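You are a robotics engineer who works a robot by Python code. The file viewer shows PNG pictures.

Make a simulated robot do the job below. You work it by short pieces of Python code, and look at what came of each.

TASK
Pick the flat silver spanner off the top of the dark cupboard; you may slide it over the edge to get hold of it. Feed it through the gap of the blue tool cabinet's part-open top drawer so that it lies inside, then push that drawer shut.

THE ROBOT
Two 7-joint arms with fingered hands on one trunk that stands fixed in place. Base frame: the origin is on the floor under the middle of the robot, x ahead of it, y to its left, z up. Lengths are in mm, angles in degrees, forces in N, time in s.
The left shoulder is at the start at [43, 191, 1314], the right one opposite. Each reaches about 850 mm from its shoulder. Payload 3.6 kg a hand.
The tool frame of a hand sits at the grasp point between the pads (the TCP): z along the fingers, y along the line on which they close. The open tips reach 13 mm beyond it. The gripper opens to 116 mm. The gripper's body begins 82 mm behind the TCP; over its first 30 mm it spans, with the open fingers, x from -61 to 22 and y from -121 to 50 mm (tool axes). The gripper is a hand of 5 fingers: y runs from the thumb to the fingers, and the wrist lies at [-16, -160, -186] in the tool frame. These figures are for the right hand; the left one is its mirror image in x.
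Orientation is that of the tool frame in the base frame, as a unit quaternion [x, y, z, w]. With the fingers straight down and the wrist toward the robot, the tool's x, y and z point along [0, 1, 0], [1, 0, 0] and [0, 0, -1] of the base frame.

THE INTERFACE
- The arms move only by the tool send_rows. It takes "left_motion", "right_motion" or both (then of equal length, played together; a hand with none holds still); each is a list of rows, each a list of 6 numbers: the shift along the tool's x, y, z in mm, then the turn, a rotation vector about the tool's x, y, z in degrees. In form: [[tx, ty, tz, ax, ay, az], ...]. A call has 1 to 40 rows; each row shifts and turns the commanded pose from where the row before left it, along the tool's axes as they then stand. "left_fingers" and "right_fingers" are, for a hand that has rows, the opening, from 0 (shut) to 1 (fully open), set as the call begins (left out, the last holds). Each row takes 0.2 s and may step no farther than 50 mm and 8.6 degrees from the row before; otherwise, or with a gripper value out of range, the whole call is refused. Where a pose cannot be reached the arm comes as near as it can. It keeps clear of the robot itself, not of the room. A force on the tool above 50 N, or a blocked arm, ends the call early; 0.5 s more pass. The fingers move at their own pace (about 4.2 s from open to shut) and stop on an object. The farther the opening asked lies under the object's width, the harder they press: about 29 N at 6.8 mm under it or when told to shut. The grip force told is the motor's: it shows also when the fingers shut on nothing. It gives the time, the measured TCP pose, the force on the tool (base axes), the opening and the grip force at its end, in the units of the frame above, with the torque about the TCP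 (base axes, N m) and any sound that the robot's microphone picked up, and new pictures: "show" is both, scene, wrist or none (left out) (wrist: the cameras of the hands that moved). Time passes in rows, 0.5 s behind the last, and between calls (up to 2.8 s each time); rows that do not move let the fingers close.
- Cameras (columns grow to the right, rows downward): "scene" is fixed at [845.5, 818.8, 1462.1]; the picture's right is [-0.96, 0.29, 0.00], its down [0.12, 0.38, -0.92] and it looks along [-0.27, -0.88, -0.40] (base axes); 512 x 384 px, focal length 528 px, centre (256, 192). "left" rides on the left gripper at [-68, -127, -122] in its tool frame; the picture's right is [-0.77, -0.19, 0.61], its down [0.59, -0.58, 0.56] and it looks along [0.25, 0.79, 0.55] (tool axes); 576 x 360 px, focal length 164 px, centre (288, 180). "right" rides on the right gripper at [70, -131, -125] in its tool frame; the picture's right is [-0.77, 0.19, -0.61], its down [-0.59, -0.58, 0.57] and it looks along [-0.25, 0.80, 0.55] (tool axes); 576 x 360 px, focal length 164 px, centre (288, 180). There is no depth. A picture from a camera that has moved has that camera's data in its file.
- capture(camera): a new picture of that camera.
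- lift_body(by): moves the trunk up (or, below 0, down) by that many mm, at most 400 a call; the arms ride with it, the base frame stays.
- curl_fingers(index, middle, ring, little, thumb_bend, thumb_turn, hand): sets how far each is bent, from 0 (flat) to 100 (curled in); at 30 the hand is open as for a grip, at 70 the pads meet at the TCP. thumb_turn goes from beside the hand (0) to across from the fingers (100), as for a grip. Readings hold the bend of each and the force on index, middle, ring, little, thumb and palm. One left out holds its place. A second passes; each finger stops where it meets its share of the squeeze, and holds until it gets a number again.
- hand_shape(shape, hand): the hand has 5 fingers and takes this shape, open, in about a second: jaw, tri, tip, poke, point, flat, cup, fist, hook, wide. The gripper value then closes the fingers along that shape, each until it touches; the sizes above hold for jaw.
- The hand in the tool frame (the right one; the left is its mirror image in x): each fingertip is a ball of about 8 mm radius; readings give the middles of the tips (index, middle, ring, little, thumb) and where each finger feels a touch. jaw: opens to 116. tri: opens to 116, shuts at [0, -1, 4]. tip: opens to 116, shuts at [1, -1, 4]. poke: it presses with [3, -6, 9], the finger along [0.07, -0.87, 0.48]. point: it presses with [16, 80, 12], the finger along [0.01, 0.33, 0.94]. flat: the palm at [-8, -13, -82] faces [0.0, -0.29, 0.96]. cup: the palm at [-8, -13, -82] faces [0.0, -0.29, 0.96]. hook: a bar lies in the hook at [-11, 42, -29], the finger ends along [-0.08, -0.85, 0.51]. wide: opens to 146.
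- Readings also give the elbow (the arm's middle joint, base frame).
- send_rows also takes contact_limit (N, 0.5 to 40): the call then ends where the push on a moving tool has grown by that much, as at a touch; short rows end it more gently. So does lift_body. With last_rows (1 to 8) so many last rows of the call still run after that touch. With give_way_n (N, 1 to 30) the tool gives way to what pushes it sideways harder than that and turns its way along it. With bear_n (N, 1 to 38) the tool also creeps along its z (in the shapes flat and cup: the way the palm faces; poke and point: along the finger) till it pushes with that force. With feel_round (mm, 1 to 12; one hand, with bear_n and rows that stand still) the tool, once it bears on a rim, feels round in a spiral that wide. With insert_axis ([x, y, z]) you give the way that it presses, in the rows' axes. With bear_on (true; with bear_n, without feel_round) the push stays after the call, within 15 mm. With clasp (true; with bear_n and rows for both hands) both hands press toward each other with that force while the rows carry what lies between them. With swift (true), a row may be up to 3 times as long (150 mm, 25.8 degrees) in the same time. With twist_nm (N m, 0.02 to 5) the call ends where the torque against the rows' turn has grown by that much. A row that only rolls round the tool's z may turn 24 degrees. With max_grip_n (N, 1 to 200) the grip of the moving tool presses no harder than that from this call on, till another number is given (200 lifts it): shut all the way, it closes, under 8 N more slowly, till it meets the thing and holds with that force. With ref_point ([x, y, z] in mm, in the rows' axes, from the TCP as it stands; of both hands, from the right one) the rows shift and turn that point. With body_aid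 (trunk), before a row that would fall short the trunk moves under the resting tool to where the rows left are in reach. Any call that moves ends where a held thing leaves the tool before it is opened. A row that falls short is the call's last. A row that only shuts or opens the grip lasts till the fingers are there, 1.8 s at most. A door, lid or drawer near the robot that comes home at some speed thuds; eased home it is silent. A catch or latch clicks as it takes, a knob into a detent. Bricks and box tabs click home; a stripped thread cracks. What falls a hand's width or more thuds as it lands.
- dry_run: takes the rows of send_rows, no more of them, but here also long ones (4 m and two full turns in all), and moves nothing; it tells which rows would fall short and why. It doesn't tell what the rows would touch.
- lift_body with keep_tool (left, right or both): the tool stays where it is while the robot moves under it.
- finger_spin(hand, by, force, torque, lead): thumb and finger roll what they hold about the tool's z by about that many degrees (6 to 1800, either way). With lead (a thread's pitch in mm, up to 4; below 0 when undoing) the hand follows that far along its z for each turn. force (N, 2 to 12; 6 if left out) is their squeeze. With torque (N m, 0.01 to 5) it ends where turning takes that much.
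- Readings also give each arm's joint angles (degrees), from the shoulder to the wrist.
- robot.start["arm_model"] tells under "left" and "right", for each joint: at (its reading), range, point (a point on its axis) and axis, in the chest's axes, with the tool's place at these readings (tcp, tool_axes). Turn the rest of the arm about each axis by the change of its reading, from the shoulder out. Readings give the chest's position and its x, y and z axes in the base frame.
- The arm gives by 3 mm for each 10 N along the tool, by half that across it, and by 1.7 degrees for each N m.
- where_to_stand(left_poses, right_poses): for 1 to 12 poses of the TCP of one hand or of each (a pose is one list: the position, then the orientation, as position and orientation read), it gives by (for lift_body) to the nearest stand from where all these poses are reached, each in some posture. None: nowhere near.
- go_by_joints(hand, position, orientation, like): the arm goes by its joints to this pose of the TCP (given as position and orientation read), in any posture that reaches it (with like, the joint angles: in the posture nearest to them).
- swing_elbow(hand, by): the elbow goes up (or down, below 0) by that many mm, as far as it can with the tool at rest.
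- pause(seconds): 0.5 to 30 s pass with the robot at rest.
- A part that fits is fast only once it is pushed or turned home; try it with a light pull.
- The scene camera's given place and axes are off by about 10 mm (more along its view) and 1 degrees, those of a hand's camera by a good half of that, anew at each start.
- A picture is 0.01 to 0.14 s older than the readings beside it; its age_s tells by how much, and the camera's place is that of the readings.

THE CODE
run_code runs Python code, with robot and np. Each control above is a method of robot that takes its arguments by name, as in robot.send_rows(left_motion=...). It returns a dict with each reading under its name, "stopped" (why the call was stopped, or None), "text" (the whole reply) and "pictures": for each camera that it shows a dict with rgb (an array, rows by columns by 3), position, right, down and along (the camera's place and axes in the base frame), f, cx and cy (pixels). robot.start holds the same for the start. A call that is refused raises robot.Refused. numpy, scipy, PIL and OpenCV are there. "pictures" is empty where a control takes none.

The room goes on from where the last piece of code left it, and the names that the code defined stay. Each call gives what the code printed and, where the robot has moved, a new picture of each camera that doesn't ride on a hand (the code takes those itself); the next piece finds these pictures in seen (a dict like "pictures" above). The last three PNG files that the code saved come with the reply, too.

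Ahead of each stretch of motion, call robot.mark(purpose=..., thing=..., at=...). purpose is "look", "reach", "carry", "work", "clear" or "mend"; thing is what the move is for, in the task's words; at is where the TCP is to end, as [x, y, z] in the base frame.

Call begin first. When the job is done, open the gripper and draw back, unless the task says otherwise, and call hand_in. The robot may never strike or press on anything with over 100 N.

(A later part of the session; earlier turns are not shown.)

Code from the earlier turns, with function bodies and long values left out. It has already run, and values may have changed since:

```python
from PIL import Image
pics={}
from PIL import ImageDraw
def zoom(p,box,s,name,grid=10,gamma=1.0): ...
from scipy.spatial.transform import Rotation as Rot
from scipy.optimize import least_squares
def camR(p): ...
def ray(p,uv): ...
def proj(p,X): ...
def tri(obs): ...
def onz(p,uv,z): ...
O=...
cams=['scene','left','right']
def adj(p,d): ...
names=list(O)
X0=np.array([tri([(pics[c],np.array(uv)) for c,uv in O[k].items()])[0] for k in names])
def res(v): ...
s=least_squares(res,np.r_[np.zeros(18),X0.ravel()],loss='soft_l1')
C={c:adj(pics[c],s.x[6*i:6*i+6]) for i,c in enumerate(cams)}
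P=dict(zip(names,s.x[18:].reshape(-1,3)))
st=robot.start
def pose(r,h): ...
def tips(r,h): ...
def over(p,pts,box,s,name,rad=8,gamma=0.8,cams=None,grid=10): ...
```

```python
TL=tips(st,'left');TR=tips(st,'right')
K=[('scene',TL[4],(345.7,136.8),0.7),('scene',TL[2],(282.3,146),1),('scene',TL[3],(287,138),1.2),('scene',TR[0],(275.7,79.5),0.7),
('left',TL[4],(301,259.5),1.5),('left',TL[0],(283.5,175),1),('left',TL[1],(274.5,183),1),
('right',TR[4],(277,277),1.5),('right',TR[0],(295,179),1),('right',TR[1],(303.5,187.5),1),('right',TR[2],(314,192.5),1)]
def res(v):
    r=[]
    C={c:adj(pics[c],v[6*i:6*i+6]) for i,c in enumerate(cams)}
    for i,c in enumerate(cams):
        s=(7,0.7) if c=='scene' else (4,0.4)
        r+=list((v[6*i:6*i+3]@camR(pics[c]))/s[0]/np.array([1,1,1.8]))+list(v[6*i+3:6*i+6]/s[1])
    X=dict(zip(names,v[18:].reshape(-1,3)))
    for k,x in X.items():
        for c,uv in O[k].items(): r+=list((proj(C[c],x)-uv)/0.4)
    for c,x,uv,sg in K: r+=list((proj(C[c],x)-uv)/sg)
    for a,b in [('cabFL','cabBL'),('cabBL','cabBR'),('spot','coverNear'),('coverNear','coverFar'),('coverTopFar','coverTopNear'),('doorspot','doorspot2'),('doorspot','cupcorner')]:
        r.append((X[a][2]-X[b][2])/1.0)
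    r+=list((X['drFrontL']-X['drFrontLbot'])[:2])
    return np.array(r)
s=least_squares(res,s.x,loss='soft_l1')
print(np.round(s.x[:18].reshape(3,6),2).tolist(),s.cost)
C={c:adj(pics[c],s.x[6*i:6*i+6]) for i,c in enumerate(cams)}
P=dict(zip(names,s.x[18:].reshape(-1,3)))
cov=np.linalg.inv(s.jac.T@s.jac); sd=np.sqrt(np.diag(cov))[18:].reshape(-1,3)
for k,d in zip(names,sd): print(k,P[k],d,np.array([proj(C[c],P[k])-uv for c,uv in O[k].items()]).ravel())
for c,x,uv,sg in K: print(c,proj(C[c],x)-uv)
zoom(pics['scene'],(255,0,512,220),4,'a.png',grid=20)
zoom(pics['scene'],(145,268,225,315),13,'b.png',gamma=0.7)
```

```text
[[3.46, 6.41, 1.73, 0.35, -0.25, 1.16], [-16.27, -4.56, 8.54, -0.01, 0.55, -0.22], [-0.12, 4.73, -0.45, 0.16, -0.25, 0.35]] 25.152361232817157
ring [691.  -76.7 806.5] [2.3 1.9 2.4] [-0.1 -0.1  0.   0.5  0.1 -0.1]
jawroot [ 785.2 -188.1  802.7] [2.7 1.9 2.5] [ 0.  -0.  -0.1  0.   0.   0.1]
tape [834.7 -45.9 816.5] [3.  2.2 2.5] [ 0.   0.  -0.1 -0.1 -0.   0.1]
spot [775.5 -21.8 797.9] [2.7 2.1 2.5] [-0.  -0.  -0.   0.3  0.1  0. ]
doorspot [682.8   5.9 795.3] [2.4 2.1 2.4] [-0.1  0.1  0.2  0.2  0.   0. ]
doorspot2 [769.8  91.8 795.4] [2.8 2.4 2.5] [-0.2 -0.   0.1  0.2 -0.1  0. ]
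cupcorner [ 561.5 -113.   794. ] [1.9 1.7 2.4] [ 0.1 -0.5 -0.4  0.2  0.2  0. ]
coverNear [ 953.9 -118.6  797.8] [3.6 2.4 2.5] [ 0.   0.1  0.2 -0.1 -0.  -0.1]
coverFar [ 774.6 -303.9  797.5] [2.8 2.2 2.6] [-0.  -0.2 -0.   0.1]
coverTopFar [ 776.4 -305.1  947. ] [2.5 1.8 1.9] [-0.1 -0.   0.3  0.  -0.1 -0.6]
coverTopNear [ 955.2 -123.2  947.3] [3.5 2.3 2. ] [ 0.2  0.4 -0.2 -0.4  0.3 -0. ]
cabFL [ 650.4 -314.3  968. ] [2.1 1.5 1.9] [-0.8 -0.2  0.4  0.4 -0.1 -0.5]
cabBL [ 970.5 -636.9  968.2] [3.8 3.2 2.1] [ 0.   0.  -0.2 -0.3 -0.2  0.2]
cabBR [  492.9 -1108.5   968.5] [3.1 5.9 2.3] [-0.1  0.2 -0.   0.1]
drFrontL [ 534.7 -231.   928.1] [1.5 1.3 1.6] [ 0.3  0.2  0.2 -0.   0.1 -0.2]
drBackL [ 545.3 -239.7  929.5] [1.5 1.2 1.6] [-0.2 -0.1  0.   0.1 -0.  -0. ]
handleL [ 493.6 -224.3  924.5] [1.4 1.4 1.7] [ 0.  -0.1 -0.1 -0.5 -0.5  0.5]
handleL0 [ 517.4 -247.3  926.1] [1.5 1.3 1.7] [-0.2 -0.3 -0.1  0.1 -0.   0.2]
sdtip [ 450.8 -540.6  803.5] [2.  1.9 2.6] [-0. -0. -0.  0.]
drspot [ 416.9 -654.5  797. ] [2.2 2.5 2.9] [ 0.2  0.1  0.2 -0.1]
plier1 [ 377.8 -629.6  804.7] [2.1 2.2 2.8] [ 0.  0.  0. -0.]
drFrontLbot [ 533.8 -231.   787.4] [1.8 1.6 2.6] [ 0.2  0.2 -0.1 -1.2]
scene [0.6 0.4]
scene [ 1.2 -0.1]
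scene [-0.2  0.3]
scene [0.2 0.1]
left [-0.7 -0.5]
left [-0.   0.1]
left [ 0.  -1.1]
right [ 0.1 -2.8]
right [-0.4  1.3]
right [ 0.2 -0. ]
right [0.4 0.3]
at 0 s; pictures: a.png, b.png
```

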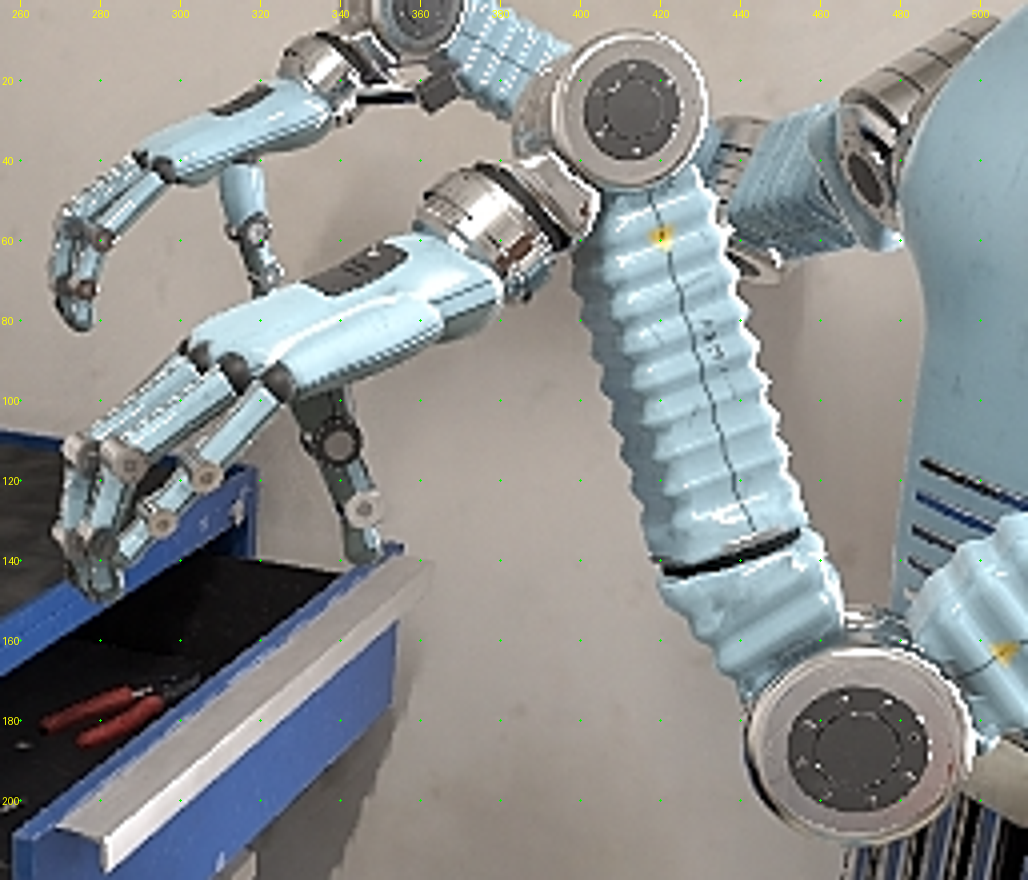

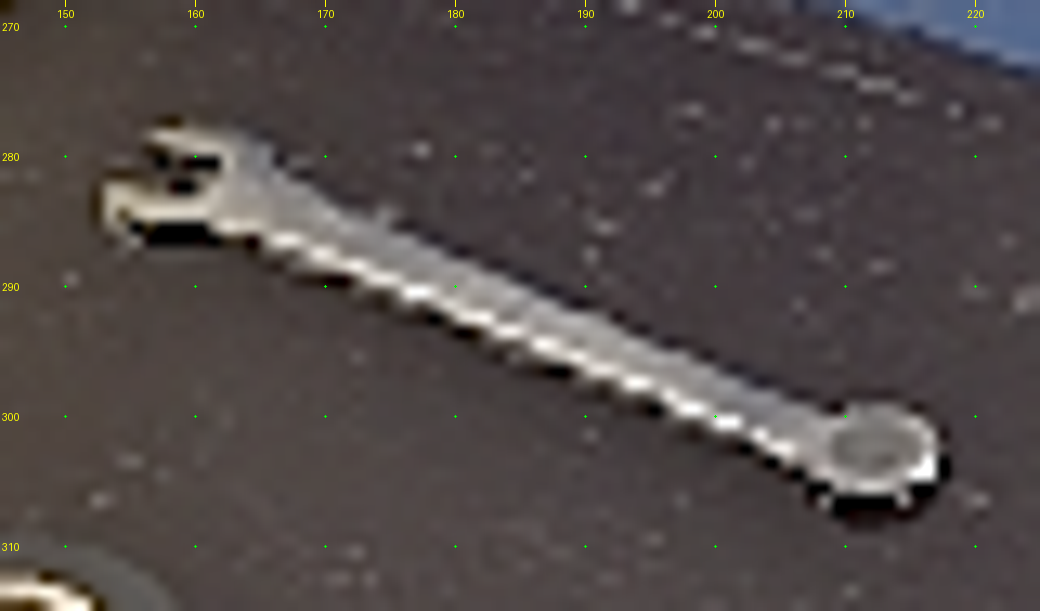

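```python
S=C['scene']
pL,RL=pose(st,'left'); pR,RR=pose(st,'right')
def ontool(cam,uv,p,R,x):
    o=(cam['position']-p)@R; d=ray(cam,uv)@R; return o+d*(x-o[0])/d[0]
for n,uv,x in [('ringMCP',(313.5,93),27),('ringPIP',(287.5,116.5),36),('ringDIP',(280.5,136),34),('midPIP',(277.5,113),17),('idxPIP',(274,112),-9),('midMCP',(305.5,88.5),9),('idxMCP',(302,87),-9),('litMCP',(324.5,95),45),('litPIP',(306.5,119.3),52),('litDIP',(295.5,131),52),
  ('thMCP',(339.5,110.5),10),('thIP',(346.3,127.3),10),('thbaseL',(328,99),0),('thbaseR',(341,97),0),('backTop',(327,69),0),('backWrist',(360,58),10),('palmheel',(378,80),45),('wristring',(376,56),16),('wristringTop',(372,40),16),('wristLow',(386,76),30),('disc',(413,27),55),('discEdge',(432,27),55),('discTop',(413,7),55)]:
    print(n,ontool(S,uv,pL,RL,x))
for n,uv,x in [('idxMCP',(296,42.5),12),('idxPIP',(280.5,60),17),('idxDIP',(276.5,72),17),('thMCP',(319.3,58),10),('thIP',(322.5,68),10),('thbaseL',(309.5,41),0),('thbaseR',(321,41),0),('cam',(364,23),70)]:
    print('R',n,ontool(S,uv,pR,RR,x))
# cabinet frame
dv=P['cabBL']-P['cabFL']; dv[2]=0; dv/=np.linalg.norm(dv)
wv=P['cabBR']-P['cabBL']; wv[2]=0; print('width',np.linalg.norm(wv)); wv/=np.linalg.norm(wv)
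print(np.degrees(np.arctan2(dv[1],dv[0])),np.degrees(np.arctan2(wv[1],wv[0])))
a=np.radians(-45.3); dv=np.array([np.cos(a),np.sin(a),0]); wv=np.array([np.sin(a),-np.cos(a),0]); ez=np.array([0,0,1.])
O0=P['cabFL']*[1,1,0]; RC=np.array([dv,wv,ez]).T
cab=lambda X:(np.asarray(X)-O0)@RC
uncab=lambda q:O0+np.asarray(q,float)@RC.T
for k in names: print(k,cab(P[k]))
Rr=C['right']
for n,c,uv,z in [('beakerL',S,(205,156.5),960),('beakerR',S,(241.5,156.5),960),('beakerF',S,(223,163),960),('beakerc',Rr,(261,195),960),('drfrontR',S,(355.5,137),928),('handleR',S,(363.5,141.5),925),
 ('sdhandle',Rr,(221,191),810),('pl1',Rr,(248,342),804),('pl2',Rr,(256,290),804),('spot1',Rr,(185,219),797),('spot2',Rr,(226,339),797),('floorL',Rr,(200,179.5),797),('inner',Rr,(195,358),929),('inner',Rr,(178,240),929),('rail',Rr,(290,358),968),('rail',Rr,(251,240),968)]:
    print(n,cab(onz(c,uv,z)),onz(c,uv,z))
print(cab(tri([(S,np.array((213,197.))),(C['left'],np.array((439.5,139.)))])[0]))
print(cab(tri([(S,np.array((217.5,113.3))),(Rr,np.array((273.3,142.)))])[0]))
```

```text
ringMCP [ 27.   13.4 -90.1]
ringPIP [ 36.   62.4 -55.3]
ringDIP [ 34.   73.6 -21.2]
midPIP [ 17.   74.1 -57.2]
idxPIP [ -9.   72.1 -51.9]
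midMCP [  9.   21.3 -94.4]
idxMCP [ -9.  21. -93.]
litMCP [ 45.    0.7 -90. ]
litPIP [ 52.   34.1 -52.6]
litDIP [ 52.   53.2 -33.8]
thMCP [ 10.  -44.7 -50.7]
thIP [ 10.  -60.3 -18.2]
thbaseL [  0.  -25.7 -70.5]
thbaseR [  0.  -50.6 -72.4]
backTop [   0.   -20.8 -123.8]
backWrist [  10.   -77.1 -141.4]
palmheel [  45.   -96.5 -109.3]
wristring [  16.  -104.3 -144.5]
wristringTop [  16.   -94.1 -171.8]
wristLow [  30.  -119.5 -111.8]
disc [  55.  -146.3 -195.8]
discEdge [  55.  -182.1 -194.5]
discTop [  55.  -142.1 -227.1]
R idxMCP [ 12.   13.5 -89.4]
R idxPIP [ 17.   56.7 -47.6]
R idxDIP [ 17.   67.2 -17.3]
R thMCP [ 10.  -54.2 -46.1]
R thIP [ 10.  -64.8 -19.2]
R thbaseL [  0.  -28.4 -89.8]
R thbaseR [  0.  -61.  -88.5]
R cam [  70.  -146.8 -138.7]
width 671.209794850255
-45.21969943379876 -135.3600013301265
ring [-140.4 -196.   806.5]
jawroot [   5.1 -184.6  802.7]
tape [ -61.2 -319.8  816.5]
spot [-119.9 -294.7  797.9]
doorspot [-204.8 -248.2  795.3]
doorspot2 [-204.7 -370.5  795.4]
cupcorner [-205.7  -78.4  794. ]
coverNear [  74.3 -353.4  797.8]
coverFar [ 80.  -95.6 797.5]
coverTopFar [ 82.1 -96.  947. ]
coverTopNear [  78.5 -351.1  947.3]
cabFL [  0.   0. 968.]
cabBL [454.5  -0.6 968.2]
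cabBR [453.8 670.6 968.5]
drFrontL [-140.6   23.7  928.1]
drBackL [-126.9   22.2  929.5]
handleL [-174.3   48.1  924.5]
handleL0 [-141.2   47.4  926.1]
sdtip [ 20.5 301.  803.5]
drspot [ 77.6 405.3 797. ]
plier1 [ 32.4 415.6 804.7]
drFrontLbot [-141.2   24.3  787.4]
beakerL [129.8 180.7 960. ] [ 613.3 -533.6  960. ]
beakerR [ 41.6 229.8 960. ] [ 516.3 -505.6  960. ]
beakerF [ 59.  162.6 960. ] [ 576.3 -470.6  960. ]
beakerc [ 84. 205. 960.] [ 563.8 -518.2  960. ]
drfrontR [-142.5  642.1  928. ] [  93.8 -664.7  928. ]
handleR [-177.6  619.5  925. ] [  85.2 -623.8  925. ]
sdhandle [ 51.   95.9 810. ] [ 618.1 -418.   810. ]
pl1 [ 15.2 514.  804. ] [ 295.7 -686.7  804. ]
pl2 [ 73.5 425.8 804. ] [ 399.4 -666.   804. ]
spot1 [-68.7 177.6 797. ] [ 475.8 -390.4  797. ]
spot2 [-28.3 483.2 797. ] [ 287.1 -634.1  797. ]
floorL [ -4.1  38.8 797. ] [ 619.9 -338.7  797. ]
inner [-124.2  455.6  929. ] [ 239.2 -546.5  929. ]
inner [-124.3  275.4  929. ] [ 367.2 -419.6  929. ]
rail [  2.  532.5 968. ] [ 273.3 -690.3  968. ]
rail [  1.1 322.3 968. ] [ 422.1 -541.8  968. ]
[ -1.5  21.6 930.2]
[  55.9  138.7 1103.7]
at 0 s; pictures: none, as the robot has not moved
```

```python
def Rtool(head,tilt=0,roll=0):
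    # head: heading of tool y; tilt>0 raises the wrist (y axis dips down)
    h=np.radians(head); y=np.array([np.cos(h),np.sin(h),0]); z=np.array([0,0,-1.]); x=np.cross(y,z)
    return np.array([x,y,z]).T@Rot.from_euler('x',tilt,degrees=True).as_matrix()@Rot.from_euler('y',roll,degrees=True).as_matrix()
def PQ(p,R): return [float(v) for v in p]+[float(v) for v in Rot.from_matrix(R).as_quat()]
print(Rtool(0,28)@np.array([-16,-160,-186]))
sd_=P['jawroot']-P['ring']; hs=np.degrees(np.arctan2(sd_[1],sd_[0])); print(hs)
mid=(P['jawroot']+P['ring'])/2; print(mid)
G=(np.array([mid[0],mid[1],811]),Rtool(hs+90,0))
D=(uncab([-87,230,812]),Rtool(-45.3,28)); D1=(uncab([-87,230,1000]),Rtool(-45.3,28))
print(D[0])
for n,ps in [('G',[G]),('D',[D]),('D1',[D1]),('all',[G,D,D1])]:
    print(n,robot.where_to_stand(right_poses=[PQ(*p) for p in ps])['text'])
for w in [150,230,330]:
  for t in [-20,0,28]:
    a=(uncab([-250,w,890]),Rtool(-45.3,t)); b=(uncab([-80,w,890]),Rtool(-45.3,t))
    print(w,t,robot.where_to_stand(right_poses=[PQ(*p) for p in [G,D,D1,a,b]])['text'])
# other drawers' handles
for n,us,ul in [('h2',(232,248),(460.3,232)),]:
    X,e=tri([(S,np.array(us,float)),(C['left'],np.array(ul,float))]); print(n,cab(X),e)
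def oncab(cam,uv,ax,val):
    o=cab(cam['position']); d=ray(cam,uv)@RC; return o+d*(val-o[ax])/d[ax]
print(oncab(S,(231.7,257),1,48),oncab(S,(281.3,218),1,48),oncab(S,(281,210),1,48),oncab(S,(319,213),1,620),oncab(C['left'],(460.3,232),1,48))
```

```text
[-53.9 -16.  239.3]
-49.777280612236645
[ 738.1 -132.4  804.6]
[ 425.7 -414.2  812. ]
G by: -500.0
D by: 0.0
D1 by: 0.0
all by: -400.0
150 -20 by: None
150 0 by: None
150 28 by: -400.0
230 -20 by: None
230 0 by: -500.0
230 28 by: -400.0
330 -20 by: None
330 0 by: -500.0
330 28 by: -400.0
h2 [-101.    35.2  785.1] [array([19.4,  8.1]), array([ -9.9, -22.3])]
[-34.8  48.  756.3] [-175.6   48.   903.8] [-174.4   48.   924.4] [-38.1 620.  636.9] [-52.5  48.  529.7]
at 0 s; pictures: scene
```

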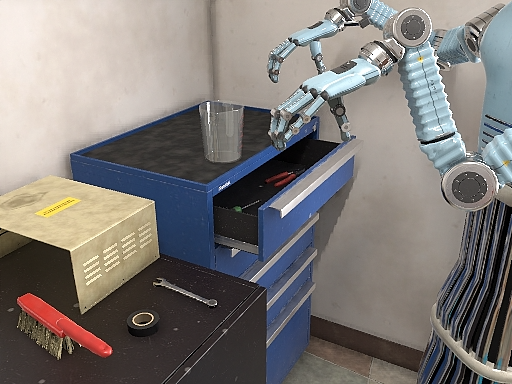

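```python
AM=st['arm_model']
def chest(r): return np.array(r['chest position'],float),np.array(r['chest axes'],float).T
def fk(h,q,ch):
    m=AM[h]; R=np.eye(3); t=np.zeros(3); pts=[];axs=[]
    for i in range(7):
        p=np.array(m['point'][i]);a=np.array(m['axis'][i]);a=a/np.linalg.norm(a)
        pts.append(R@p+t);axs.append(R@a)
        Ri=Rot.from_rotvec(a*np.radians(q[i]-m['at'][i])).as_matrix()
        t=t+R@(p-Ri@p); R=R@Ri
    cp,cR=ch
    return cp+cR@(R@np.array(m['tcp'])+t), cR@R@np.array(m['tool_axes']).T, cp+np.array(pts)@cR.T
print(fk('right',st['right_joint angles'],chest(st)))
def ik(h,p,R,ch,q0,w=0.02):
    lo,hi=np.array(AM[h]['range']).T
    q0=np.clip(q0,lo+1e-3,hi-1e-3)
    def f(q):
        a,b,_=fk(h,q,ch); return np.r_[a-p,3*np.degrees(Rot.from_matrix(R.T@b).as_rotvec()),w*(q-q0)]
    s=least_squares(f,q0,bounds=(lo,hi)); return s.x,np.linalg.norm(s.fun[:3]),np.linalg.norm(s.fun[3:6])/3
cp,cR=chest(st)
for by in [-200,-250,-300,-350,-400,-500]:
    q,e,ea=ik('right',*G,(cp+[0,0,by],cR),np.array([60,20,50,40,80,-40,0.]));print(by,q,e,ea)
for dx in [-100,-60,-30,0,20,40,80]:
    print(dx,[robot.where_to_stand(right_poses=[PQ(G[0]+[dx,0,dz],G[1])])['text'] for dz in [0,100,200,300]])
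def rel(p0,R0,p1,R1): return [float(v) for v in np.r_[R0.T@(p1-p0),np.degrees(Rot.from_matrix(R0.T@R1).as_rotvec())]]
print(robot.dry_run(right_motion=[rel(pR,RR,*G)])['text'])
```

```text
(array([ 352.9, -513.5, 1171.5]), array([[ 0.,  1., -0.],
       [ 1., -0., -0.],
       [ 0., -0., -1.]]), array([[  29.5, -125.2, 1309.1],
       [  19.7, -192.4, 1311.8],
       [ -11.6, -275.8, 1283. ],
       [ -60.7, -483.1, 1226.8],
       [  20.6, -517.6, 1266. ],
       [ 193.1, -529.6, 1358. ],
       [ 233.9, -529.7, 1321.2]]))
-200 [ 63.9  18.2   5.7  30.8  48.1 -59.8 -51.2] 0.008698683363787997 0.004698984684185751
-250 [ 64.6  20.2   3.2  38.6  48.  -65.7 -44.1] 0.002841602296001695 0.0029492126194995
-300 [ 67.5  22.2   2.1  41.9  48.2 -70.6 -39.6] 0.0014996993959605475 0.002731717852192839
-350 [ 71.9  23.8   1.8  42.2  48.3 -74.6 -36.8] 0.0017663649421444524 0.002956771952898849
-400 [ 77.7  25.2   2.   39.6  48.  -77.9 -35.5] 0.003292070971366411 0.0036408685992522327
-500 [ 98.7  27.3   6.7  13.8  42.6 -77.2 -41.9] 0.13334434167344872 0.06432815398861487
-100 ['by: -200.0', 'by: -200.0', 'by: -200.0', 'by: -100.0']
-60 ['by: -300.0', 'by: -300.0', 'by: -300.0', 'by: -100.0']
-30 ['by: -400.0', 'by: -400.0', 'by: -300.0', 'by: -100.0']
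0 ['by: -500.0', 'by: -400.0', 'by: -300.0', 'by: None']
20 ['by: -500.0', 'by: -400.0', 'by: None', 'by: None']
40 ['by: -500.0', 'by: -400.0', 'by: None', 'by: None']
80 ['by: -500.0', 'by: None', 'by: None', 'by: None']
right hand would fall short: row 1 (row 1: the arm is stretched; short by 73.0 mm and 5.0 degrees; the last pose is in reach with the trunk moved by -200.0 mm; with body_aid the robot looks for a place from which the rows are in reach)
right fingertips at the last pose, as now bent (base frame): [[781.0, -82.0, 807.0], [794.0, -96.0, 807.0], [805.0, -110.0, 812.0], [816.0, -122.0, 832.0], [686.0, -175.0, 808.0]]
at 0 s; pictures: scene
```

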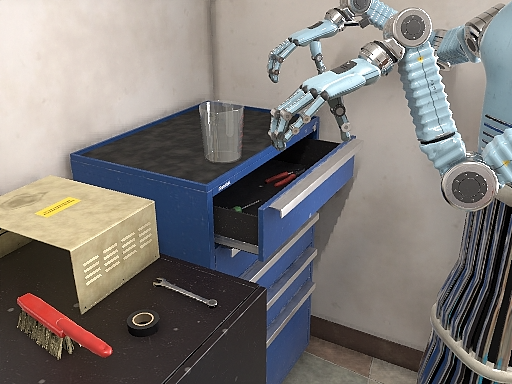

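```python
from scipy.spatial.transform import Slerp
from scipy.ndimage import gaussian_filter1d
def path(wps,v=42,wv_=7,blend=25,ramp=3):
    ps=np.array([w[0] for w in wps],float); Rs=Rot.from_matrix([w[1] for w in wps])
    L=[max(np.linalg.norm(ps[i+1]-ps[i])/v,np.degrees((Rs[i].inv()*Rs[i+1]).magnitude())/wv_,1e-3) for i in range(len(ps)-1)]
    T=np.r_[0,np.cumsum(L)]; N=600; t=np.linspace(0,T[-1],N)
    X=np.c_[np.array([np.interp(t,T,ps[:,k]) for k in range(3)]).T,(Rs[0].inv()*Slerp(T,Rs)(np.clip(t,0,T[-1]))).as_rotvec()]
    if len(wps)>2 and blend>0:
        Xp=np.r_[2*X[0]-X[:0:-1],X,2*X[-1]-X[-2::-1]]
        X=gaussian_filter1d(Xp,blend/v/T[-1]*N,axis=0)[N-1:2*N-1]
    n=1
    while True:
        sp=np.minimum(1,np.minimum(np.arange(1,n+1),np.arange(n,0,-1))/ramp)
        if sp.sum()>=T[-1]: break
        n+=1
    tt=np.r_[0,np.cumsum(sp)]/sp.sum()*T[-1]
    Y=np.array([np.interp(tt,t,X[:,k]) for k in range(6)]).T
    poses=[(y[:3],(Rs[0]*Rot.from_rotvec(y[3:])).as_matrix()) for y in Y]
    return [rel(*poses[i],*poses[i+1]) for i in range(n)],poses
BOX={'cab':([0,0,930],[455,671,968]),'cabL':([0,0,0],[455,22,968]),'cablow':([-35,0,0],[455,671,785]),'front':([-141,22,787],[-126,645,929]),'handle':([-176,48,903],[-141,620,926]),
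'sideL':([-126,30,787],[0,40,905]),'floor':([-126,30,787],[300,640,798]),'cup':([-205,-900,0],[330,-78,798]),'cover':([79,-353,798],[320,-95,947]),'beaker':([22,135,960],[148,290,1105]),'tape':([-88,-347,798],[-34,-293,817])}
def bd(q,b):
    lo,hi=np.array(b,float); e=np.maximum(lo-q,q-hi); return np.linalg.norm(np.maximum(e,0),axis=-1)+np.minimum(e.max(-1),0)
HS=[]
for x in [10,-10,-28,-47]:
    HS+=[(x,19,-93,13),(x,45 if x>-40 else 25,-40,10),(x,33,-66,10),(x,32,-10 if x>-40 else -25,9)]
for x in [5,-18,-42]:
    HS+=[(x,-20,-105,20),(x,-55,-115,21),(x,-85,-122,21)]
HS+=[(0,-16,2,9),(0,-24,-19,12),(0,-30,-50,14),(0,-42,-88,18),(-16,-105,-142,32),(-16,-118,-122,14),(-30,-160,-186,42),(0,-160,-186,42),(70,-140,-132,22),(35,-135,-145,15)]
HS=np.array(HS,float)
def clear(p,R,J=None,thr=60):
    pts=p+HS[:,:3]@R.T; rad=HS[:,3]; out={}
    for k,b in BOX.items():
        d=bd(cab(pts),b)-rad
        if d.min()<thr: out['h-'+k]=(int(d.min()),HS[d.argmin(),:3].astype(int).tolist())
    if J is not None:
        pts=np.r_[np.linspace(J[1],J[3],12),np.linspace(J[3],J[4],4),np.linspace(J[4],J[5],15)]; rad=np.r_[[48]*12,[44]*4,[37]*15]
        for k,b in BOX.items():
            d=(bd(cab(pts),b)-rad).min()
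            if d<thr: out['a-'+k]=int(d)
    return out
def sim(poses,r,ch=None,thr=60,q=None):
    q=np.array(r['right_joint angles']) if q is None else q; ch=ch or chest(r)
    for p,R in poses:
        q,e,ea=ik('right',p,R,ch,q); J=fk('right',q,ch)[2]
        print(p,q.round(),round(e,1),J[3].round(),clear(p,R,J,thr))
    return q
def show(r,h='right'):
    print('stopped:',r['stopped'])
    print('\n'.join(l for l in r['text'].split('\n') if not l.startswith('left_' if h=='right' else 'zzz')))
H1=(np.array([mid[0],mid[1],1105.]),G[1])
rows,ps=path([(pR,RR),(np.array([540,-315,1160.]),Rtool(20)),H1],blend=60)
q=sim(ps,st)
print(robot.dry_run(right_motion=rows)['text'])
for by in [-200,-230,-260]: sim([G],st,(cp+[0,0,by],cR),q=q)
```

```text
[ 353.7 -513.5 1171.2] [-30.  66.  55. 113.  84. -70.  -4.] 0.0 [ -60. -483. 1227.] {}
[ 362.6 -504.  1170.7] [-29.  67.  53. 113.  84. -69.  -3.] 0.0 [ -54. -486. 1229.] {}
[ 380.4 -485.  1169.6] [-26.  70.  49. 114.  83. -68.  -1.] 0.0 [ -41. -490. 1235.] {}
[ 407.2 -456.5 1168. ] [-22.  74.  42. 114.  83. -65.   2.] 0.0 [ -19. -497. 1245.] {}
[ 433.9 -428.  1166.4] [-16.  78.  34. 114.  82. -62.   5.] 0.0 [   7. -502. 1258.] {}
[ 460.7 -399.6 1164.7] [ -8.  81.  24. 113.  82. -59.   7.] 0.0 [  35. -504. 1270.] {}
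[ 487.5 -371.2 1162.7] [  4.  82.  12. 112.  81. -59.   8.] 0.0 [  68. -502. 1270.] {}
[ 514.5 -343.2 1160. ] [ 17.  78.   1. 109.  78. -61.   8.] 0.0 [ 105. -494. 1258.] {}
[ 541.8 -315.7 1156. ] [ 26.  73.  -6. 106.  76. -63.   7.] 0.0 [ 142. -481. 1245.] {}
[ 569.4 -288.8 1150.5] [ 34.  68. -12. 101.  73. -64.   4.] 0.0 [ 176. -464. 1234.] {}
[ 597.3 -262.4 1143.7] [ 41.  63. -17.  96.  72. -65.   1.] 0.0 [ 208. -443. 1226.] {}
[ 625.4 -236.3 1136.2] [ 46.  57. -21.  89.  71. -65.  -3.] 0.0 [ 238. -420. 1221.] {}
[ 653.6 -210.3 1128.5] [ 51.  52. -24.  81.  71. -64.  -8.] 0.0 [ 265. -393. 1221.] {}
[ 681.7 -184.3 1120.6] [ 56.  46. -26.  71.  71. -63. -15.] 0.0 [ 292. -362. 1224.] {}
[ 709.9 -158.4 1112.8] [ 62.  40. -27.  59.  72. -62. -23.] 0.0 [ 317. -326. 1233.] {}
[ 728.7 -141.  1107.6] [ 67.  35. -28.  49.  74. -61. -30.] 0.0 [ 333. -296. 1244.] {}
[ 738.1 -132.4 1105. ] [ 69.  32. -28.  42.  75. -60. -34.] 0.0 [ 341. -279. 1253.] {}
every row is in reach
right fingertips at the last pose, as now bent (base frame): [[781.0, -82.0, 1101.0], [793.0, -96.0, 1101.0], [805.0, -110.0, 1106.0], [815.0, -122.0, 1126.0], [685.0, -175.0, 1102.0]]
[ 738.1 -132.4  811. ] [ 65.  26. -26.  31.  77. -52. -46.] 0.0 [ 338. -256. 1021.] {'h-cab': (22, [-30, -160, -186]), 'h-cabL': (22, [-30, -160, -186]), 'h-front': (55, [0, -160, -186]), 'h-cup': (2, [0, -16, 2]), 'h-tape': (56, [10, 45, -40]), 'a-cab': 39, 'a-cabL': 39, 'a-front': 32, 'a-handle': 29, 'a-sideL': 56}
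[ 738.1 -132.4  811. ] [ 66.  29. -27.  36.  76. -54. -41.] 0.0 [ 338. -267.  998.] {'h-cab': (22, [-30, -160, -186]), 'h-cabL': (22, [-30, -160, -186]), 'h-front': (55, [0, -160, -186]), 'h-cup': (2, [0, -16, 2]), 'h-tape': (56, [10, 45, -40]), 'a-cab': 39, 'a-cabL': 39, 'a-front': 22, 'a-handle': 14, 'a-sideL': 49}
[ 738.1 -132.4  811. ] [ 67.  31. -28.  40.  75. -57. -37.] 0.0 [ 339. -274.  978.] {'h-cab': (22, [-30, -160, -186]), 'h-cabL': (22, [-30, -160, -186]), 'h-front': (55, [0, -160, -186]), 'h-cup': (2, [0, -16, 2]), 'h-tape': (56, [10, 45, -40]), 'a-cab': 39, 'a-cabL': 39, 'a-front': 10, 'a-handle': 1, 'a-sideL': 42}
at 0 s; pictures: scene
```

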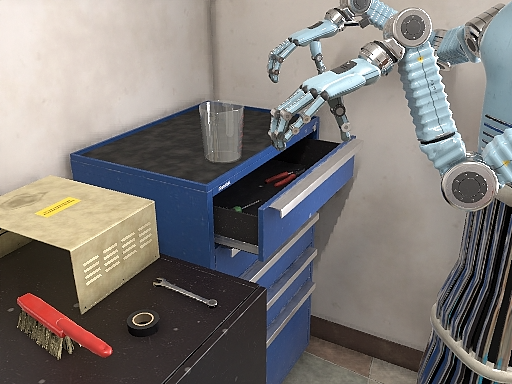

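```python
robot.mark(purpose='reach',thing='flat silver spanner',at=[738,-132,811])
r=robot.send_rows(right_motion=rows,right_fingers=0.28,show='both'); show(r)
# calibrated hand cameras in tool frame
HC={}
for h in ['left','right']:
    p_,R_=pose(st,h); HC[h]=((C[h]['position']-p_)@R_,R_.T@camR(C[h]))
def cal(r,c,pic=None):
    q=dict(pic or r['pictures'][c])
    if c=='scene':
        for k in ['position','right','down','along']: q[k]=C['scene'][k]
    else:
        p_,R_=pose(r,c); q['position']=p_+R_@HC[c][0]; q['right'],q['down'],q['along']=(R_@HC[c][1]).T
    return q
r1=r
w1=cal(r,'right'); s1=cal(r,'scene')
over(w1,np.r_[tips(r,'right'),[P[k] for k in ['ring','jawroot','tape','cabFL','cupcorner','drFrontL','coverFar']]],(130,130,450,360),4,'a.png',grid=20)
over(s1,tips(r,'right'),(100,30,330,200),4,'b.png',grid=20)
```

```text
stopped: None
clock: 3.7
right_position: [737.7, -129.6, 1104.4]
right_orientation: [0.419, 0.908, 0.001, 0.0]
right_force: [0.0, 1.3, 0.4]
right_torque: [-0.04, 0.04, -0.02]
right_gripper_width: 32.7
right_grasp_force: 0.0
right_shape: jaw
right_bend: [59.0, 59.0, 59.0, 59.0, 59.0, 100.0]
right_finger forces: [0.0, 0.0, 0.0, 0.0, 0.0, 0.1]
right_fingertips: [[9.3, 24.5, 5.0], [-10.1, 24.3, 4.7], [-27.3, 24.1, -0.3], [-44.0, 27.8, -16.1], [0.3, -25.0, 4.2]]
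right_joint angles: [70.0, 33.5, -31.8, 42.2, 78.4, -58.7, -33.5]
right_elbow: [339.3, -283.6, 1257.9]
right joints allow a turn about the tool's z of: [80.0, 0.0]
trunk travel left (down, up): [-502.0, 261.0]
chest position: [10.0, -0.8, 1309.5]
chest axes: [[0.9996, 0.0001, -0.0298], [-0.0001, 1.0, 0.0002], [0.0298, -0.0002, 0.9996]]
at 4 s; pictures: scene, a.png, b.png
```

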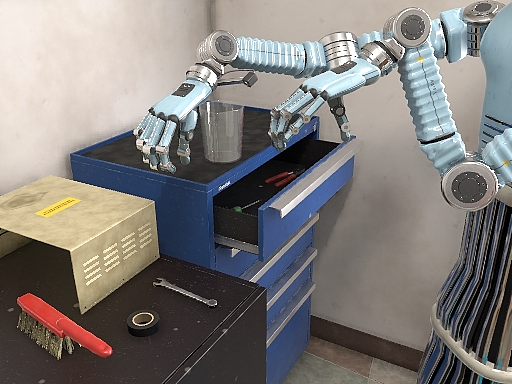

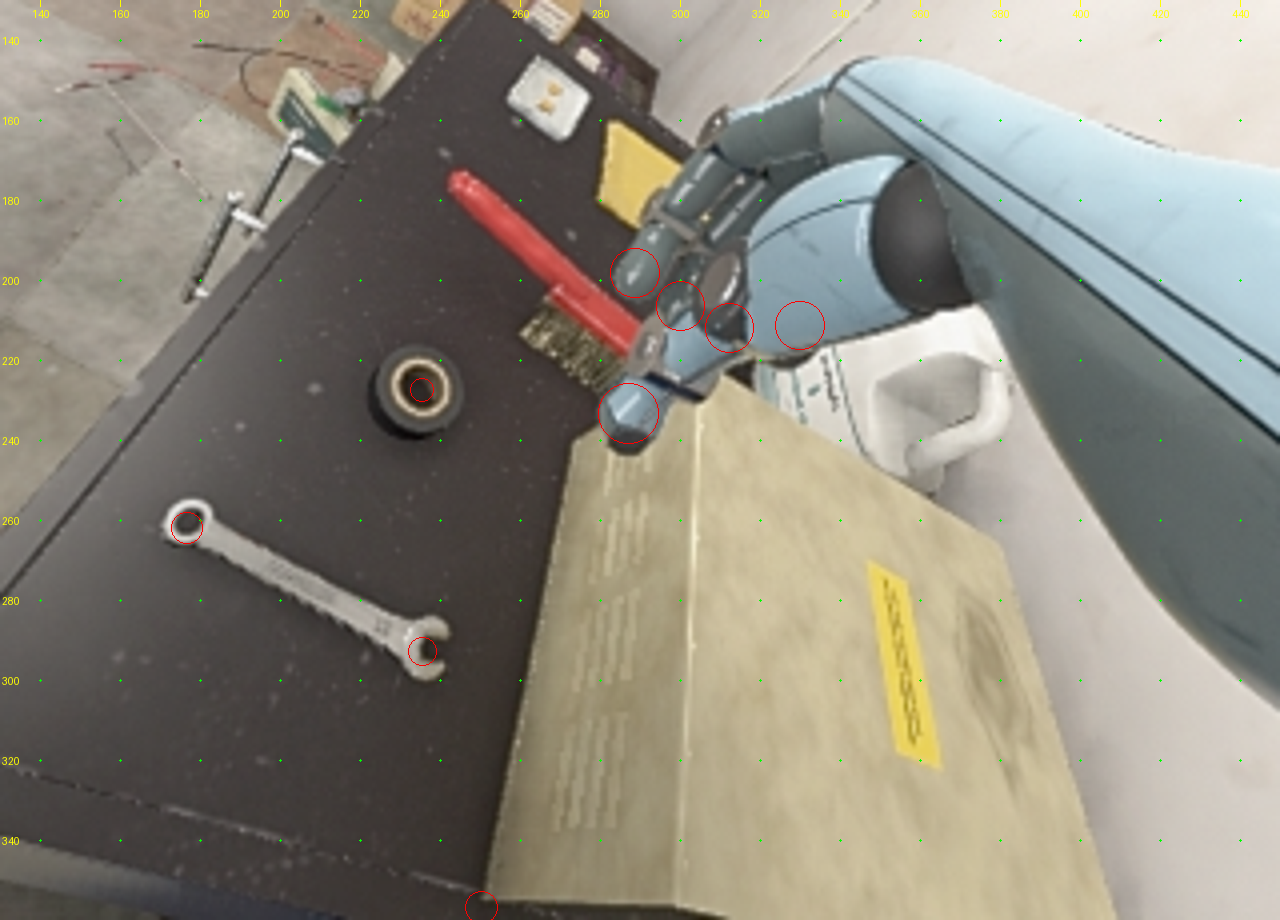

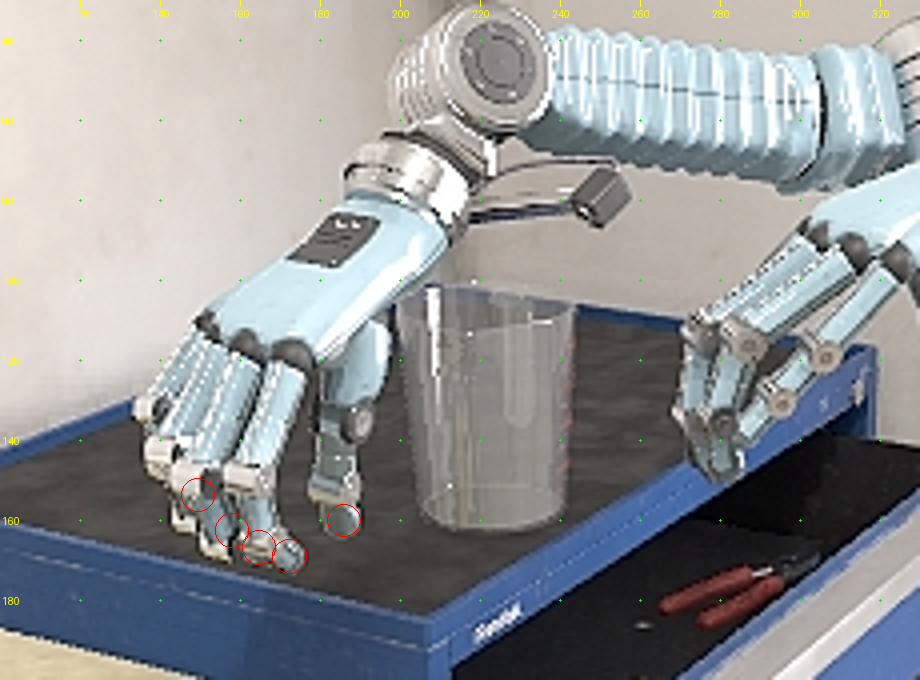

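```python
r=robot.lift_body(by=-200); print(r['text']); r2=r
def snap(c):
    rr=robot.capture(camera=c)
    return cal(rr if 'right_position' in rr else r,c,rr['pictures'][c])
w2=snap('right'); l2=snap('left'); s2=snap('scene')
over(w2,np.r_[tips(r,'right'),[P[k] for k in ['ring','jawroot','tape','spot']]],(140,150,380,330),5,'a.png',grid=10)
over(l2,np.r_[tips(r,'right'),[P[k] for k in ['ring','jawroot','tape','spot']]],(250,0,576,250),4,'b.png',grid=20)
sim([G],r)
```

```text
clock: 6.7
left_position: [511.1, -29.0, 925.7]
left_orientation: [0.707, 0.706, -0.027, -0.028]
left_force: [-0.4, -0.8, 0.8]
left_torque: [-0.06, 0.01, -0.02]
left_gripper_width: 115.9
left_grasp_force: 0.0
left_shape: jaw
left_bend: [30.0, 30.0, 30.0, 30.0, 30.0, 98.0]
left_finger forces: [0.1, 0.1, 0.0, 0.0, 0.0, 0.0]
left_fingertips: [[-9.3, 65.6, 5.0], [9.2, 66.0, 4.8], [27.5, 65.6, -0.4], [44.5, 65.7, -19.6], [-0.2, -66.7, 4.5]]
left_joint angles: [44.5, -16.9, -17.0, 120.2, -28.0, -115.0, 13.9]
left_elbow: [245.2, 64.3, 873.0]
right_position: [736.2, -131.8, 906.7]
right_orientation: [0.42, 0.908, 0.001, 0.002]
right_force: [-0.3, -0.1, -0.6]
right_torque: [-0.01, 0.0, 0.01]
right_gripper_width: 32.7
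right_grasp_force: 0.1
right_shape: jaw
right_bend: [59.0, 59.0, 59.0, 59.0, 59.0, 100.0]
right_finger forces: [0.0, 0.0, 0.0, 0.0, 0.1, 0.0]
right_fingertips: [[9.3, 24.5, 5.0], [-10.1, 24.3, 4.7], [-27.3, 24.1, -0.3], [-44.0, 27.8, -16.1], [0.3, -25.0, 4.2]]
right_joint angles: [64.9, 35.1, -15.3, 63.7, 62.7, -68.4, -24.1]
right_elbow: [354.4, -304.2, 1001.0]
trunk travel left (down, up): [-302.0, 461.0]
chest position: [48.3, -0.2, 1109.0]
chest axes: [[0.9873, 0.0, -0.1586], [0.0, 1.0, 0.0002], [0.1586, -0.0002, 0.9873]]
the left hand was carried 11.0 mm aside
[ 738.1 -132.4  811. ] [ 59.  31. -16.  57.  63. -59. -32.] 0.0 [ 342. -291.  963.] {'h-cab': (22, [-30, -160, -186]), 'h-cabL': (22, [-30, -160, -186]), 'h-front': (55, [0, -160, -186]), 'h-cup': (2, [0, -16, 2]), 'h-tape': (56, [10, 45, -40]), 'a-cab': 39, 'a-cabL': 39, 'a-front': -4, 'a-handle': -11, 'a-sideL': 37}
at 7 s; pictures: scene, a.png, b.png
```

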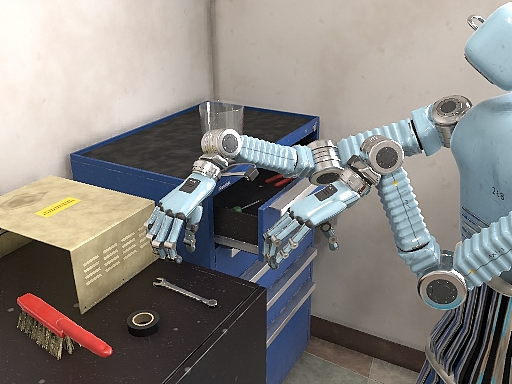

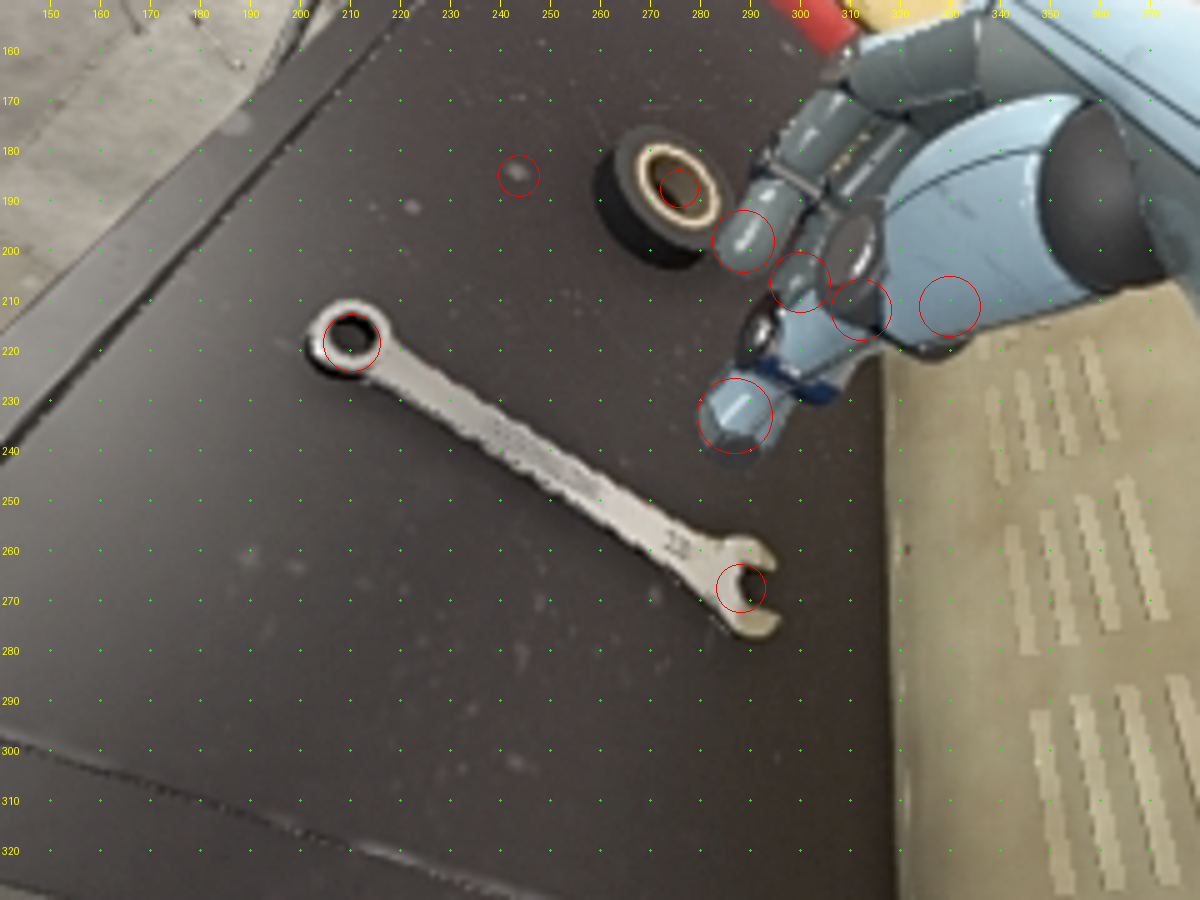

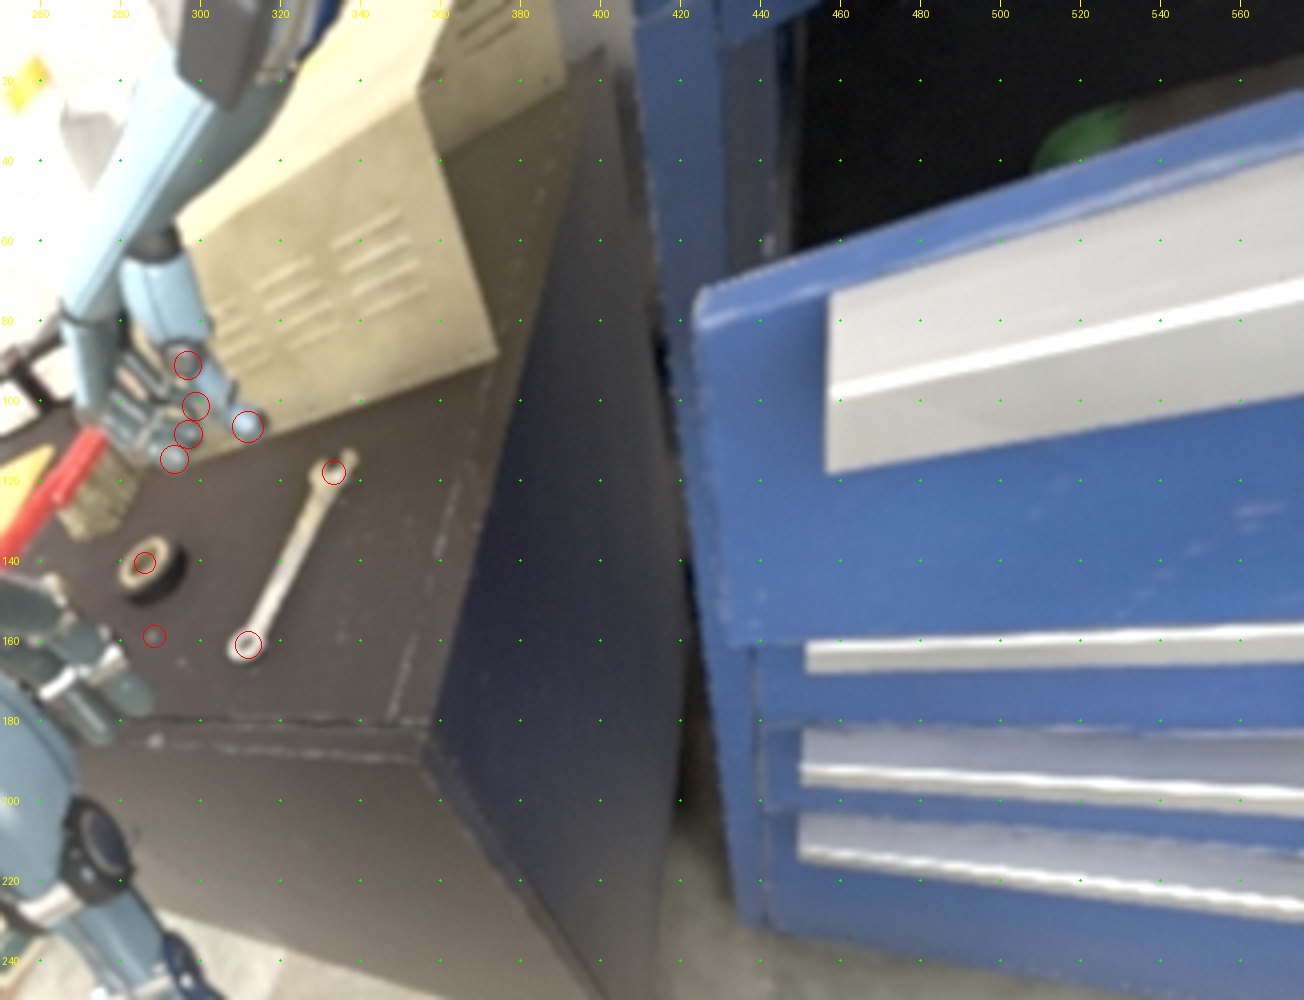

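```python
ring,e=tri([(S,np.array(O['ring']['scene'])),(w1,np.array((176.9,260.2))),(w2,np.array((210.1,216.7))),(l2,np.array((311.5,161.)))]);print(ring,e)
jaw,e=tri([(S,np.array(O['jawroot']['scene'])),(w1,np.array((235,292.))),(w2,np.array((287.5,267))),(l2,np.array((333.2,118.2)))]);print(jaw,e)
spot,e=tri([(S,np.array(O['spot']['scene'])),(w1,np.array((208.6,226.9))),(w2,np.array((243.4,184.3))),(l2,np.array((288.5,159)))]);print(spot,e)
spot2,e=tri([(S,np.array((198.6,321.7))),(w1,np.array((190,236.5))),(w2,np.array((222.4,191.3))),(l2,np.array((295,165.3)))]);print(spot2,e)
def topview(cam,c,R,z,W=220,Hh=80,s=5):
    xs=(np.arange(W*s)+.5)/s-W/2; ys=(np.arange(Hh*s)+.5)/s-Hh/2
    X=np.array([c[0],c[1],z])-xs[None,:,None]*R[:,0]-ys[:,None,None]*R[:,1]
    uv=(proj(cam,X)-.5).astype(np.float32)
    import cv2
    im=cv2.remap(cam['rgb'],uv[...,0],uv[...,1],cv2.INTER_CUBIC)
    im[Hh*s//2,::4]=[255,0,0]; im[::4,W*s//2]=[255,0,0]; im[::10*s,::10*s]=[0,255,0]
    return im
Image.fromarray(np.vstack([topview(c,mid,G[1],804,Hh=60) for c in [w2,w1,S,l2]])).save('a.png')
def ikz(p,R,ch,q0,z):
    lo,hi=np.array(AM['right']['range']).T
    def f(q):
        a,b,J=fk('right',q,ch); return np.r_[a-p,3*np.degrees(Rot.from_matrix(R.T@b).as_rotvec()),0.3*(J[3,2]-z)]
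    return least_squares(f,q0,bounds=(lo,hi)).x
for dz in [40,60,80,100]:
    q=ikz(*pose(r,'right'),chest(r),np.array(r['right_joint angles']),1001+dz); print(dz,q)
    sim([G],r,q=q,thr=90)
```

```text
[691.2 -74.5 808.1] [array([ 0. , -0.1]), array([-0.1,  0.6]), array([ 0.5, -0. ]), array([-0.4,  0.4])]
[ 784.7 -186.5  803.2] [array([0.3, 0.1]), array([0.3, 0.3]), array([ 0.2, -0.2]), array([-0.2,  0.2])]
[775.3 -20.3 798.9] [array([0.1, 0. ]), array([0.1, 0.6]), array([0.3, 0. ]), array([-0.5,  0.3])]
[728.5 -30.7 799.6] [array([-0.2, -0.4]), array([-0. ,  0.3]), array([ 0.5, -0.2]), array([-0. ,  0.6])]
40 [ 70.1  45.7 -36.9  64.3  79.8 -56.6 -19.6]
[ 738.1 -132.4  811. ] [ 64.  40. -38.  57.  80. -48. -28.] 0.0 [ 346. -322.  998.] {'h-cab': (22, [-30, -160, -186]), 'h-cabL': (22, [-30, -160, -186]), 'h-front': (55, [0, -160, -186]), 'h-handle': (80, [0, -160, -186]), 'h-sideL': (66, [-30, -160, -186]), 'h-cup': (2, [0, -16, 2]), 'h-cover': (85, [-47, 19, -93]), 'h-tape': (56, [10, 45, -40]), 'a-cab': 39, 'a-cabL': 39, 'a-front': 15, 'a-handle': 17, 'a-sideL': 51}
60 [ 73.5  49.2 -46.5  64.5  86.9 -51.5 -18.8]
[ 738.1 -132.4  811. ] [ 67.  43. -47.  57.  87. -44. -27.] 0.0 [ 349. -330. 1015.] {'h-cab': (22, [-30, -160, -186]), 'h-cabL': (22, [-30, -160, -186]), 'h-front': (55, [0, -160, -186]), 'h-handle': (80, [0, -160, -186]), 'h-sideL': (66, [-30, -160, -186]), 'h-cup': (2, [0, -16, 2]), 'h-cover': (85, [-47, 19, -93]), 'h-tape': (56, [10, 45, -40]), 'a-cab': 39, 'a-cabL': 39, 'a-front': 28, 'a-handle': 31, 'a-sideL': 56}
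80 [ 77.4  52.1 -56.   64.7  94.  -46.7 -18.8]
[ 738.1 -132.4  811. ] [ 70.  46. -56.  58.  95. -40. -27.] 0.0 [ 352. -335. 1032.] {'h-cab': (22, [-30, -160, -186]), 'h-cabL': (22, [-30, -160, -186]), 'h-front': (55, [0, -160, -186]), 'h-handle': (80, [0, -160, -186]), 'h-sideL': (66, [-30, -160, -186]), 'h-cup': (2, [0, -16, 2]), 'h-cover': (85, [-47, 19, -93]), 'h-tape': (56, [10, 45, -40]), 'a-cab': 39, 'a-cabL': 39, 'a-front': 42, 'a-handle': 45, 'a-sideL': 60}
100 [ 81.7  54.2 -65.7  64.8 101.4 -42.1 -19.7]
[ 738.1 -132.4  811. ] [ 74.  48. -65.  58. 102. -36. -28.] 0.0 [ 356. -337. 1049.] {'h-cab': (22, [-30, -160, -186]), 'h-cabL': (22, [-30, -160, -186]), 'h-front': (55, [0, -160, -186]), 'h-handle': (80, [0, -160, -186]), 'h-sideL': (66, [-30, -160, -186]), 'h-cup': (2, [0, -16, 2]), 'h-cover': (85, [-47, 19, -93]), 'h-tape': (56, [10, 45, -40]), 'a-cab': 39, 'a-cabL': 39, 'a-front': 51, 'a-handle': 59, 'a-sideL': 64}
at 7 s; pictures: a.png
```

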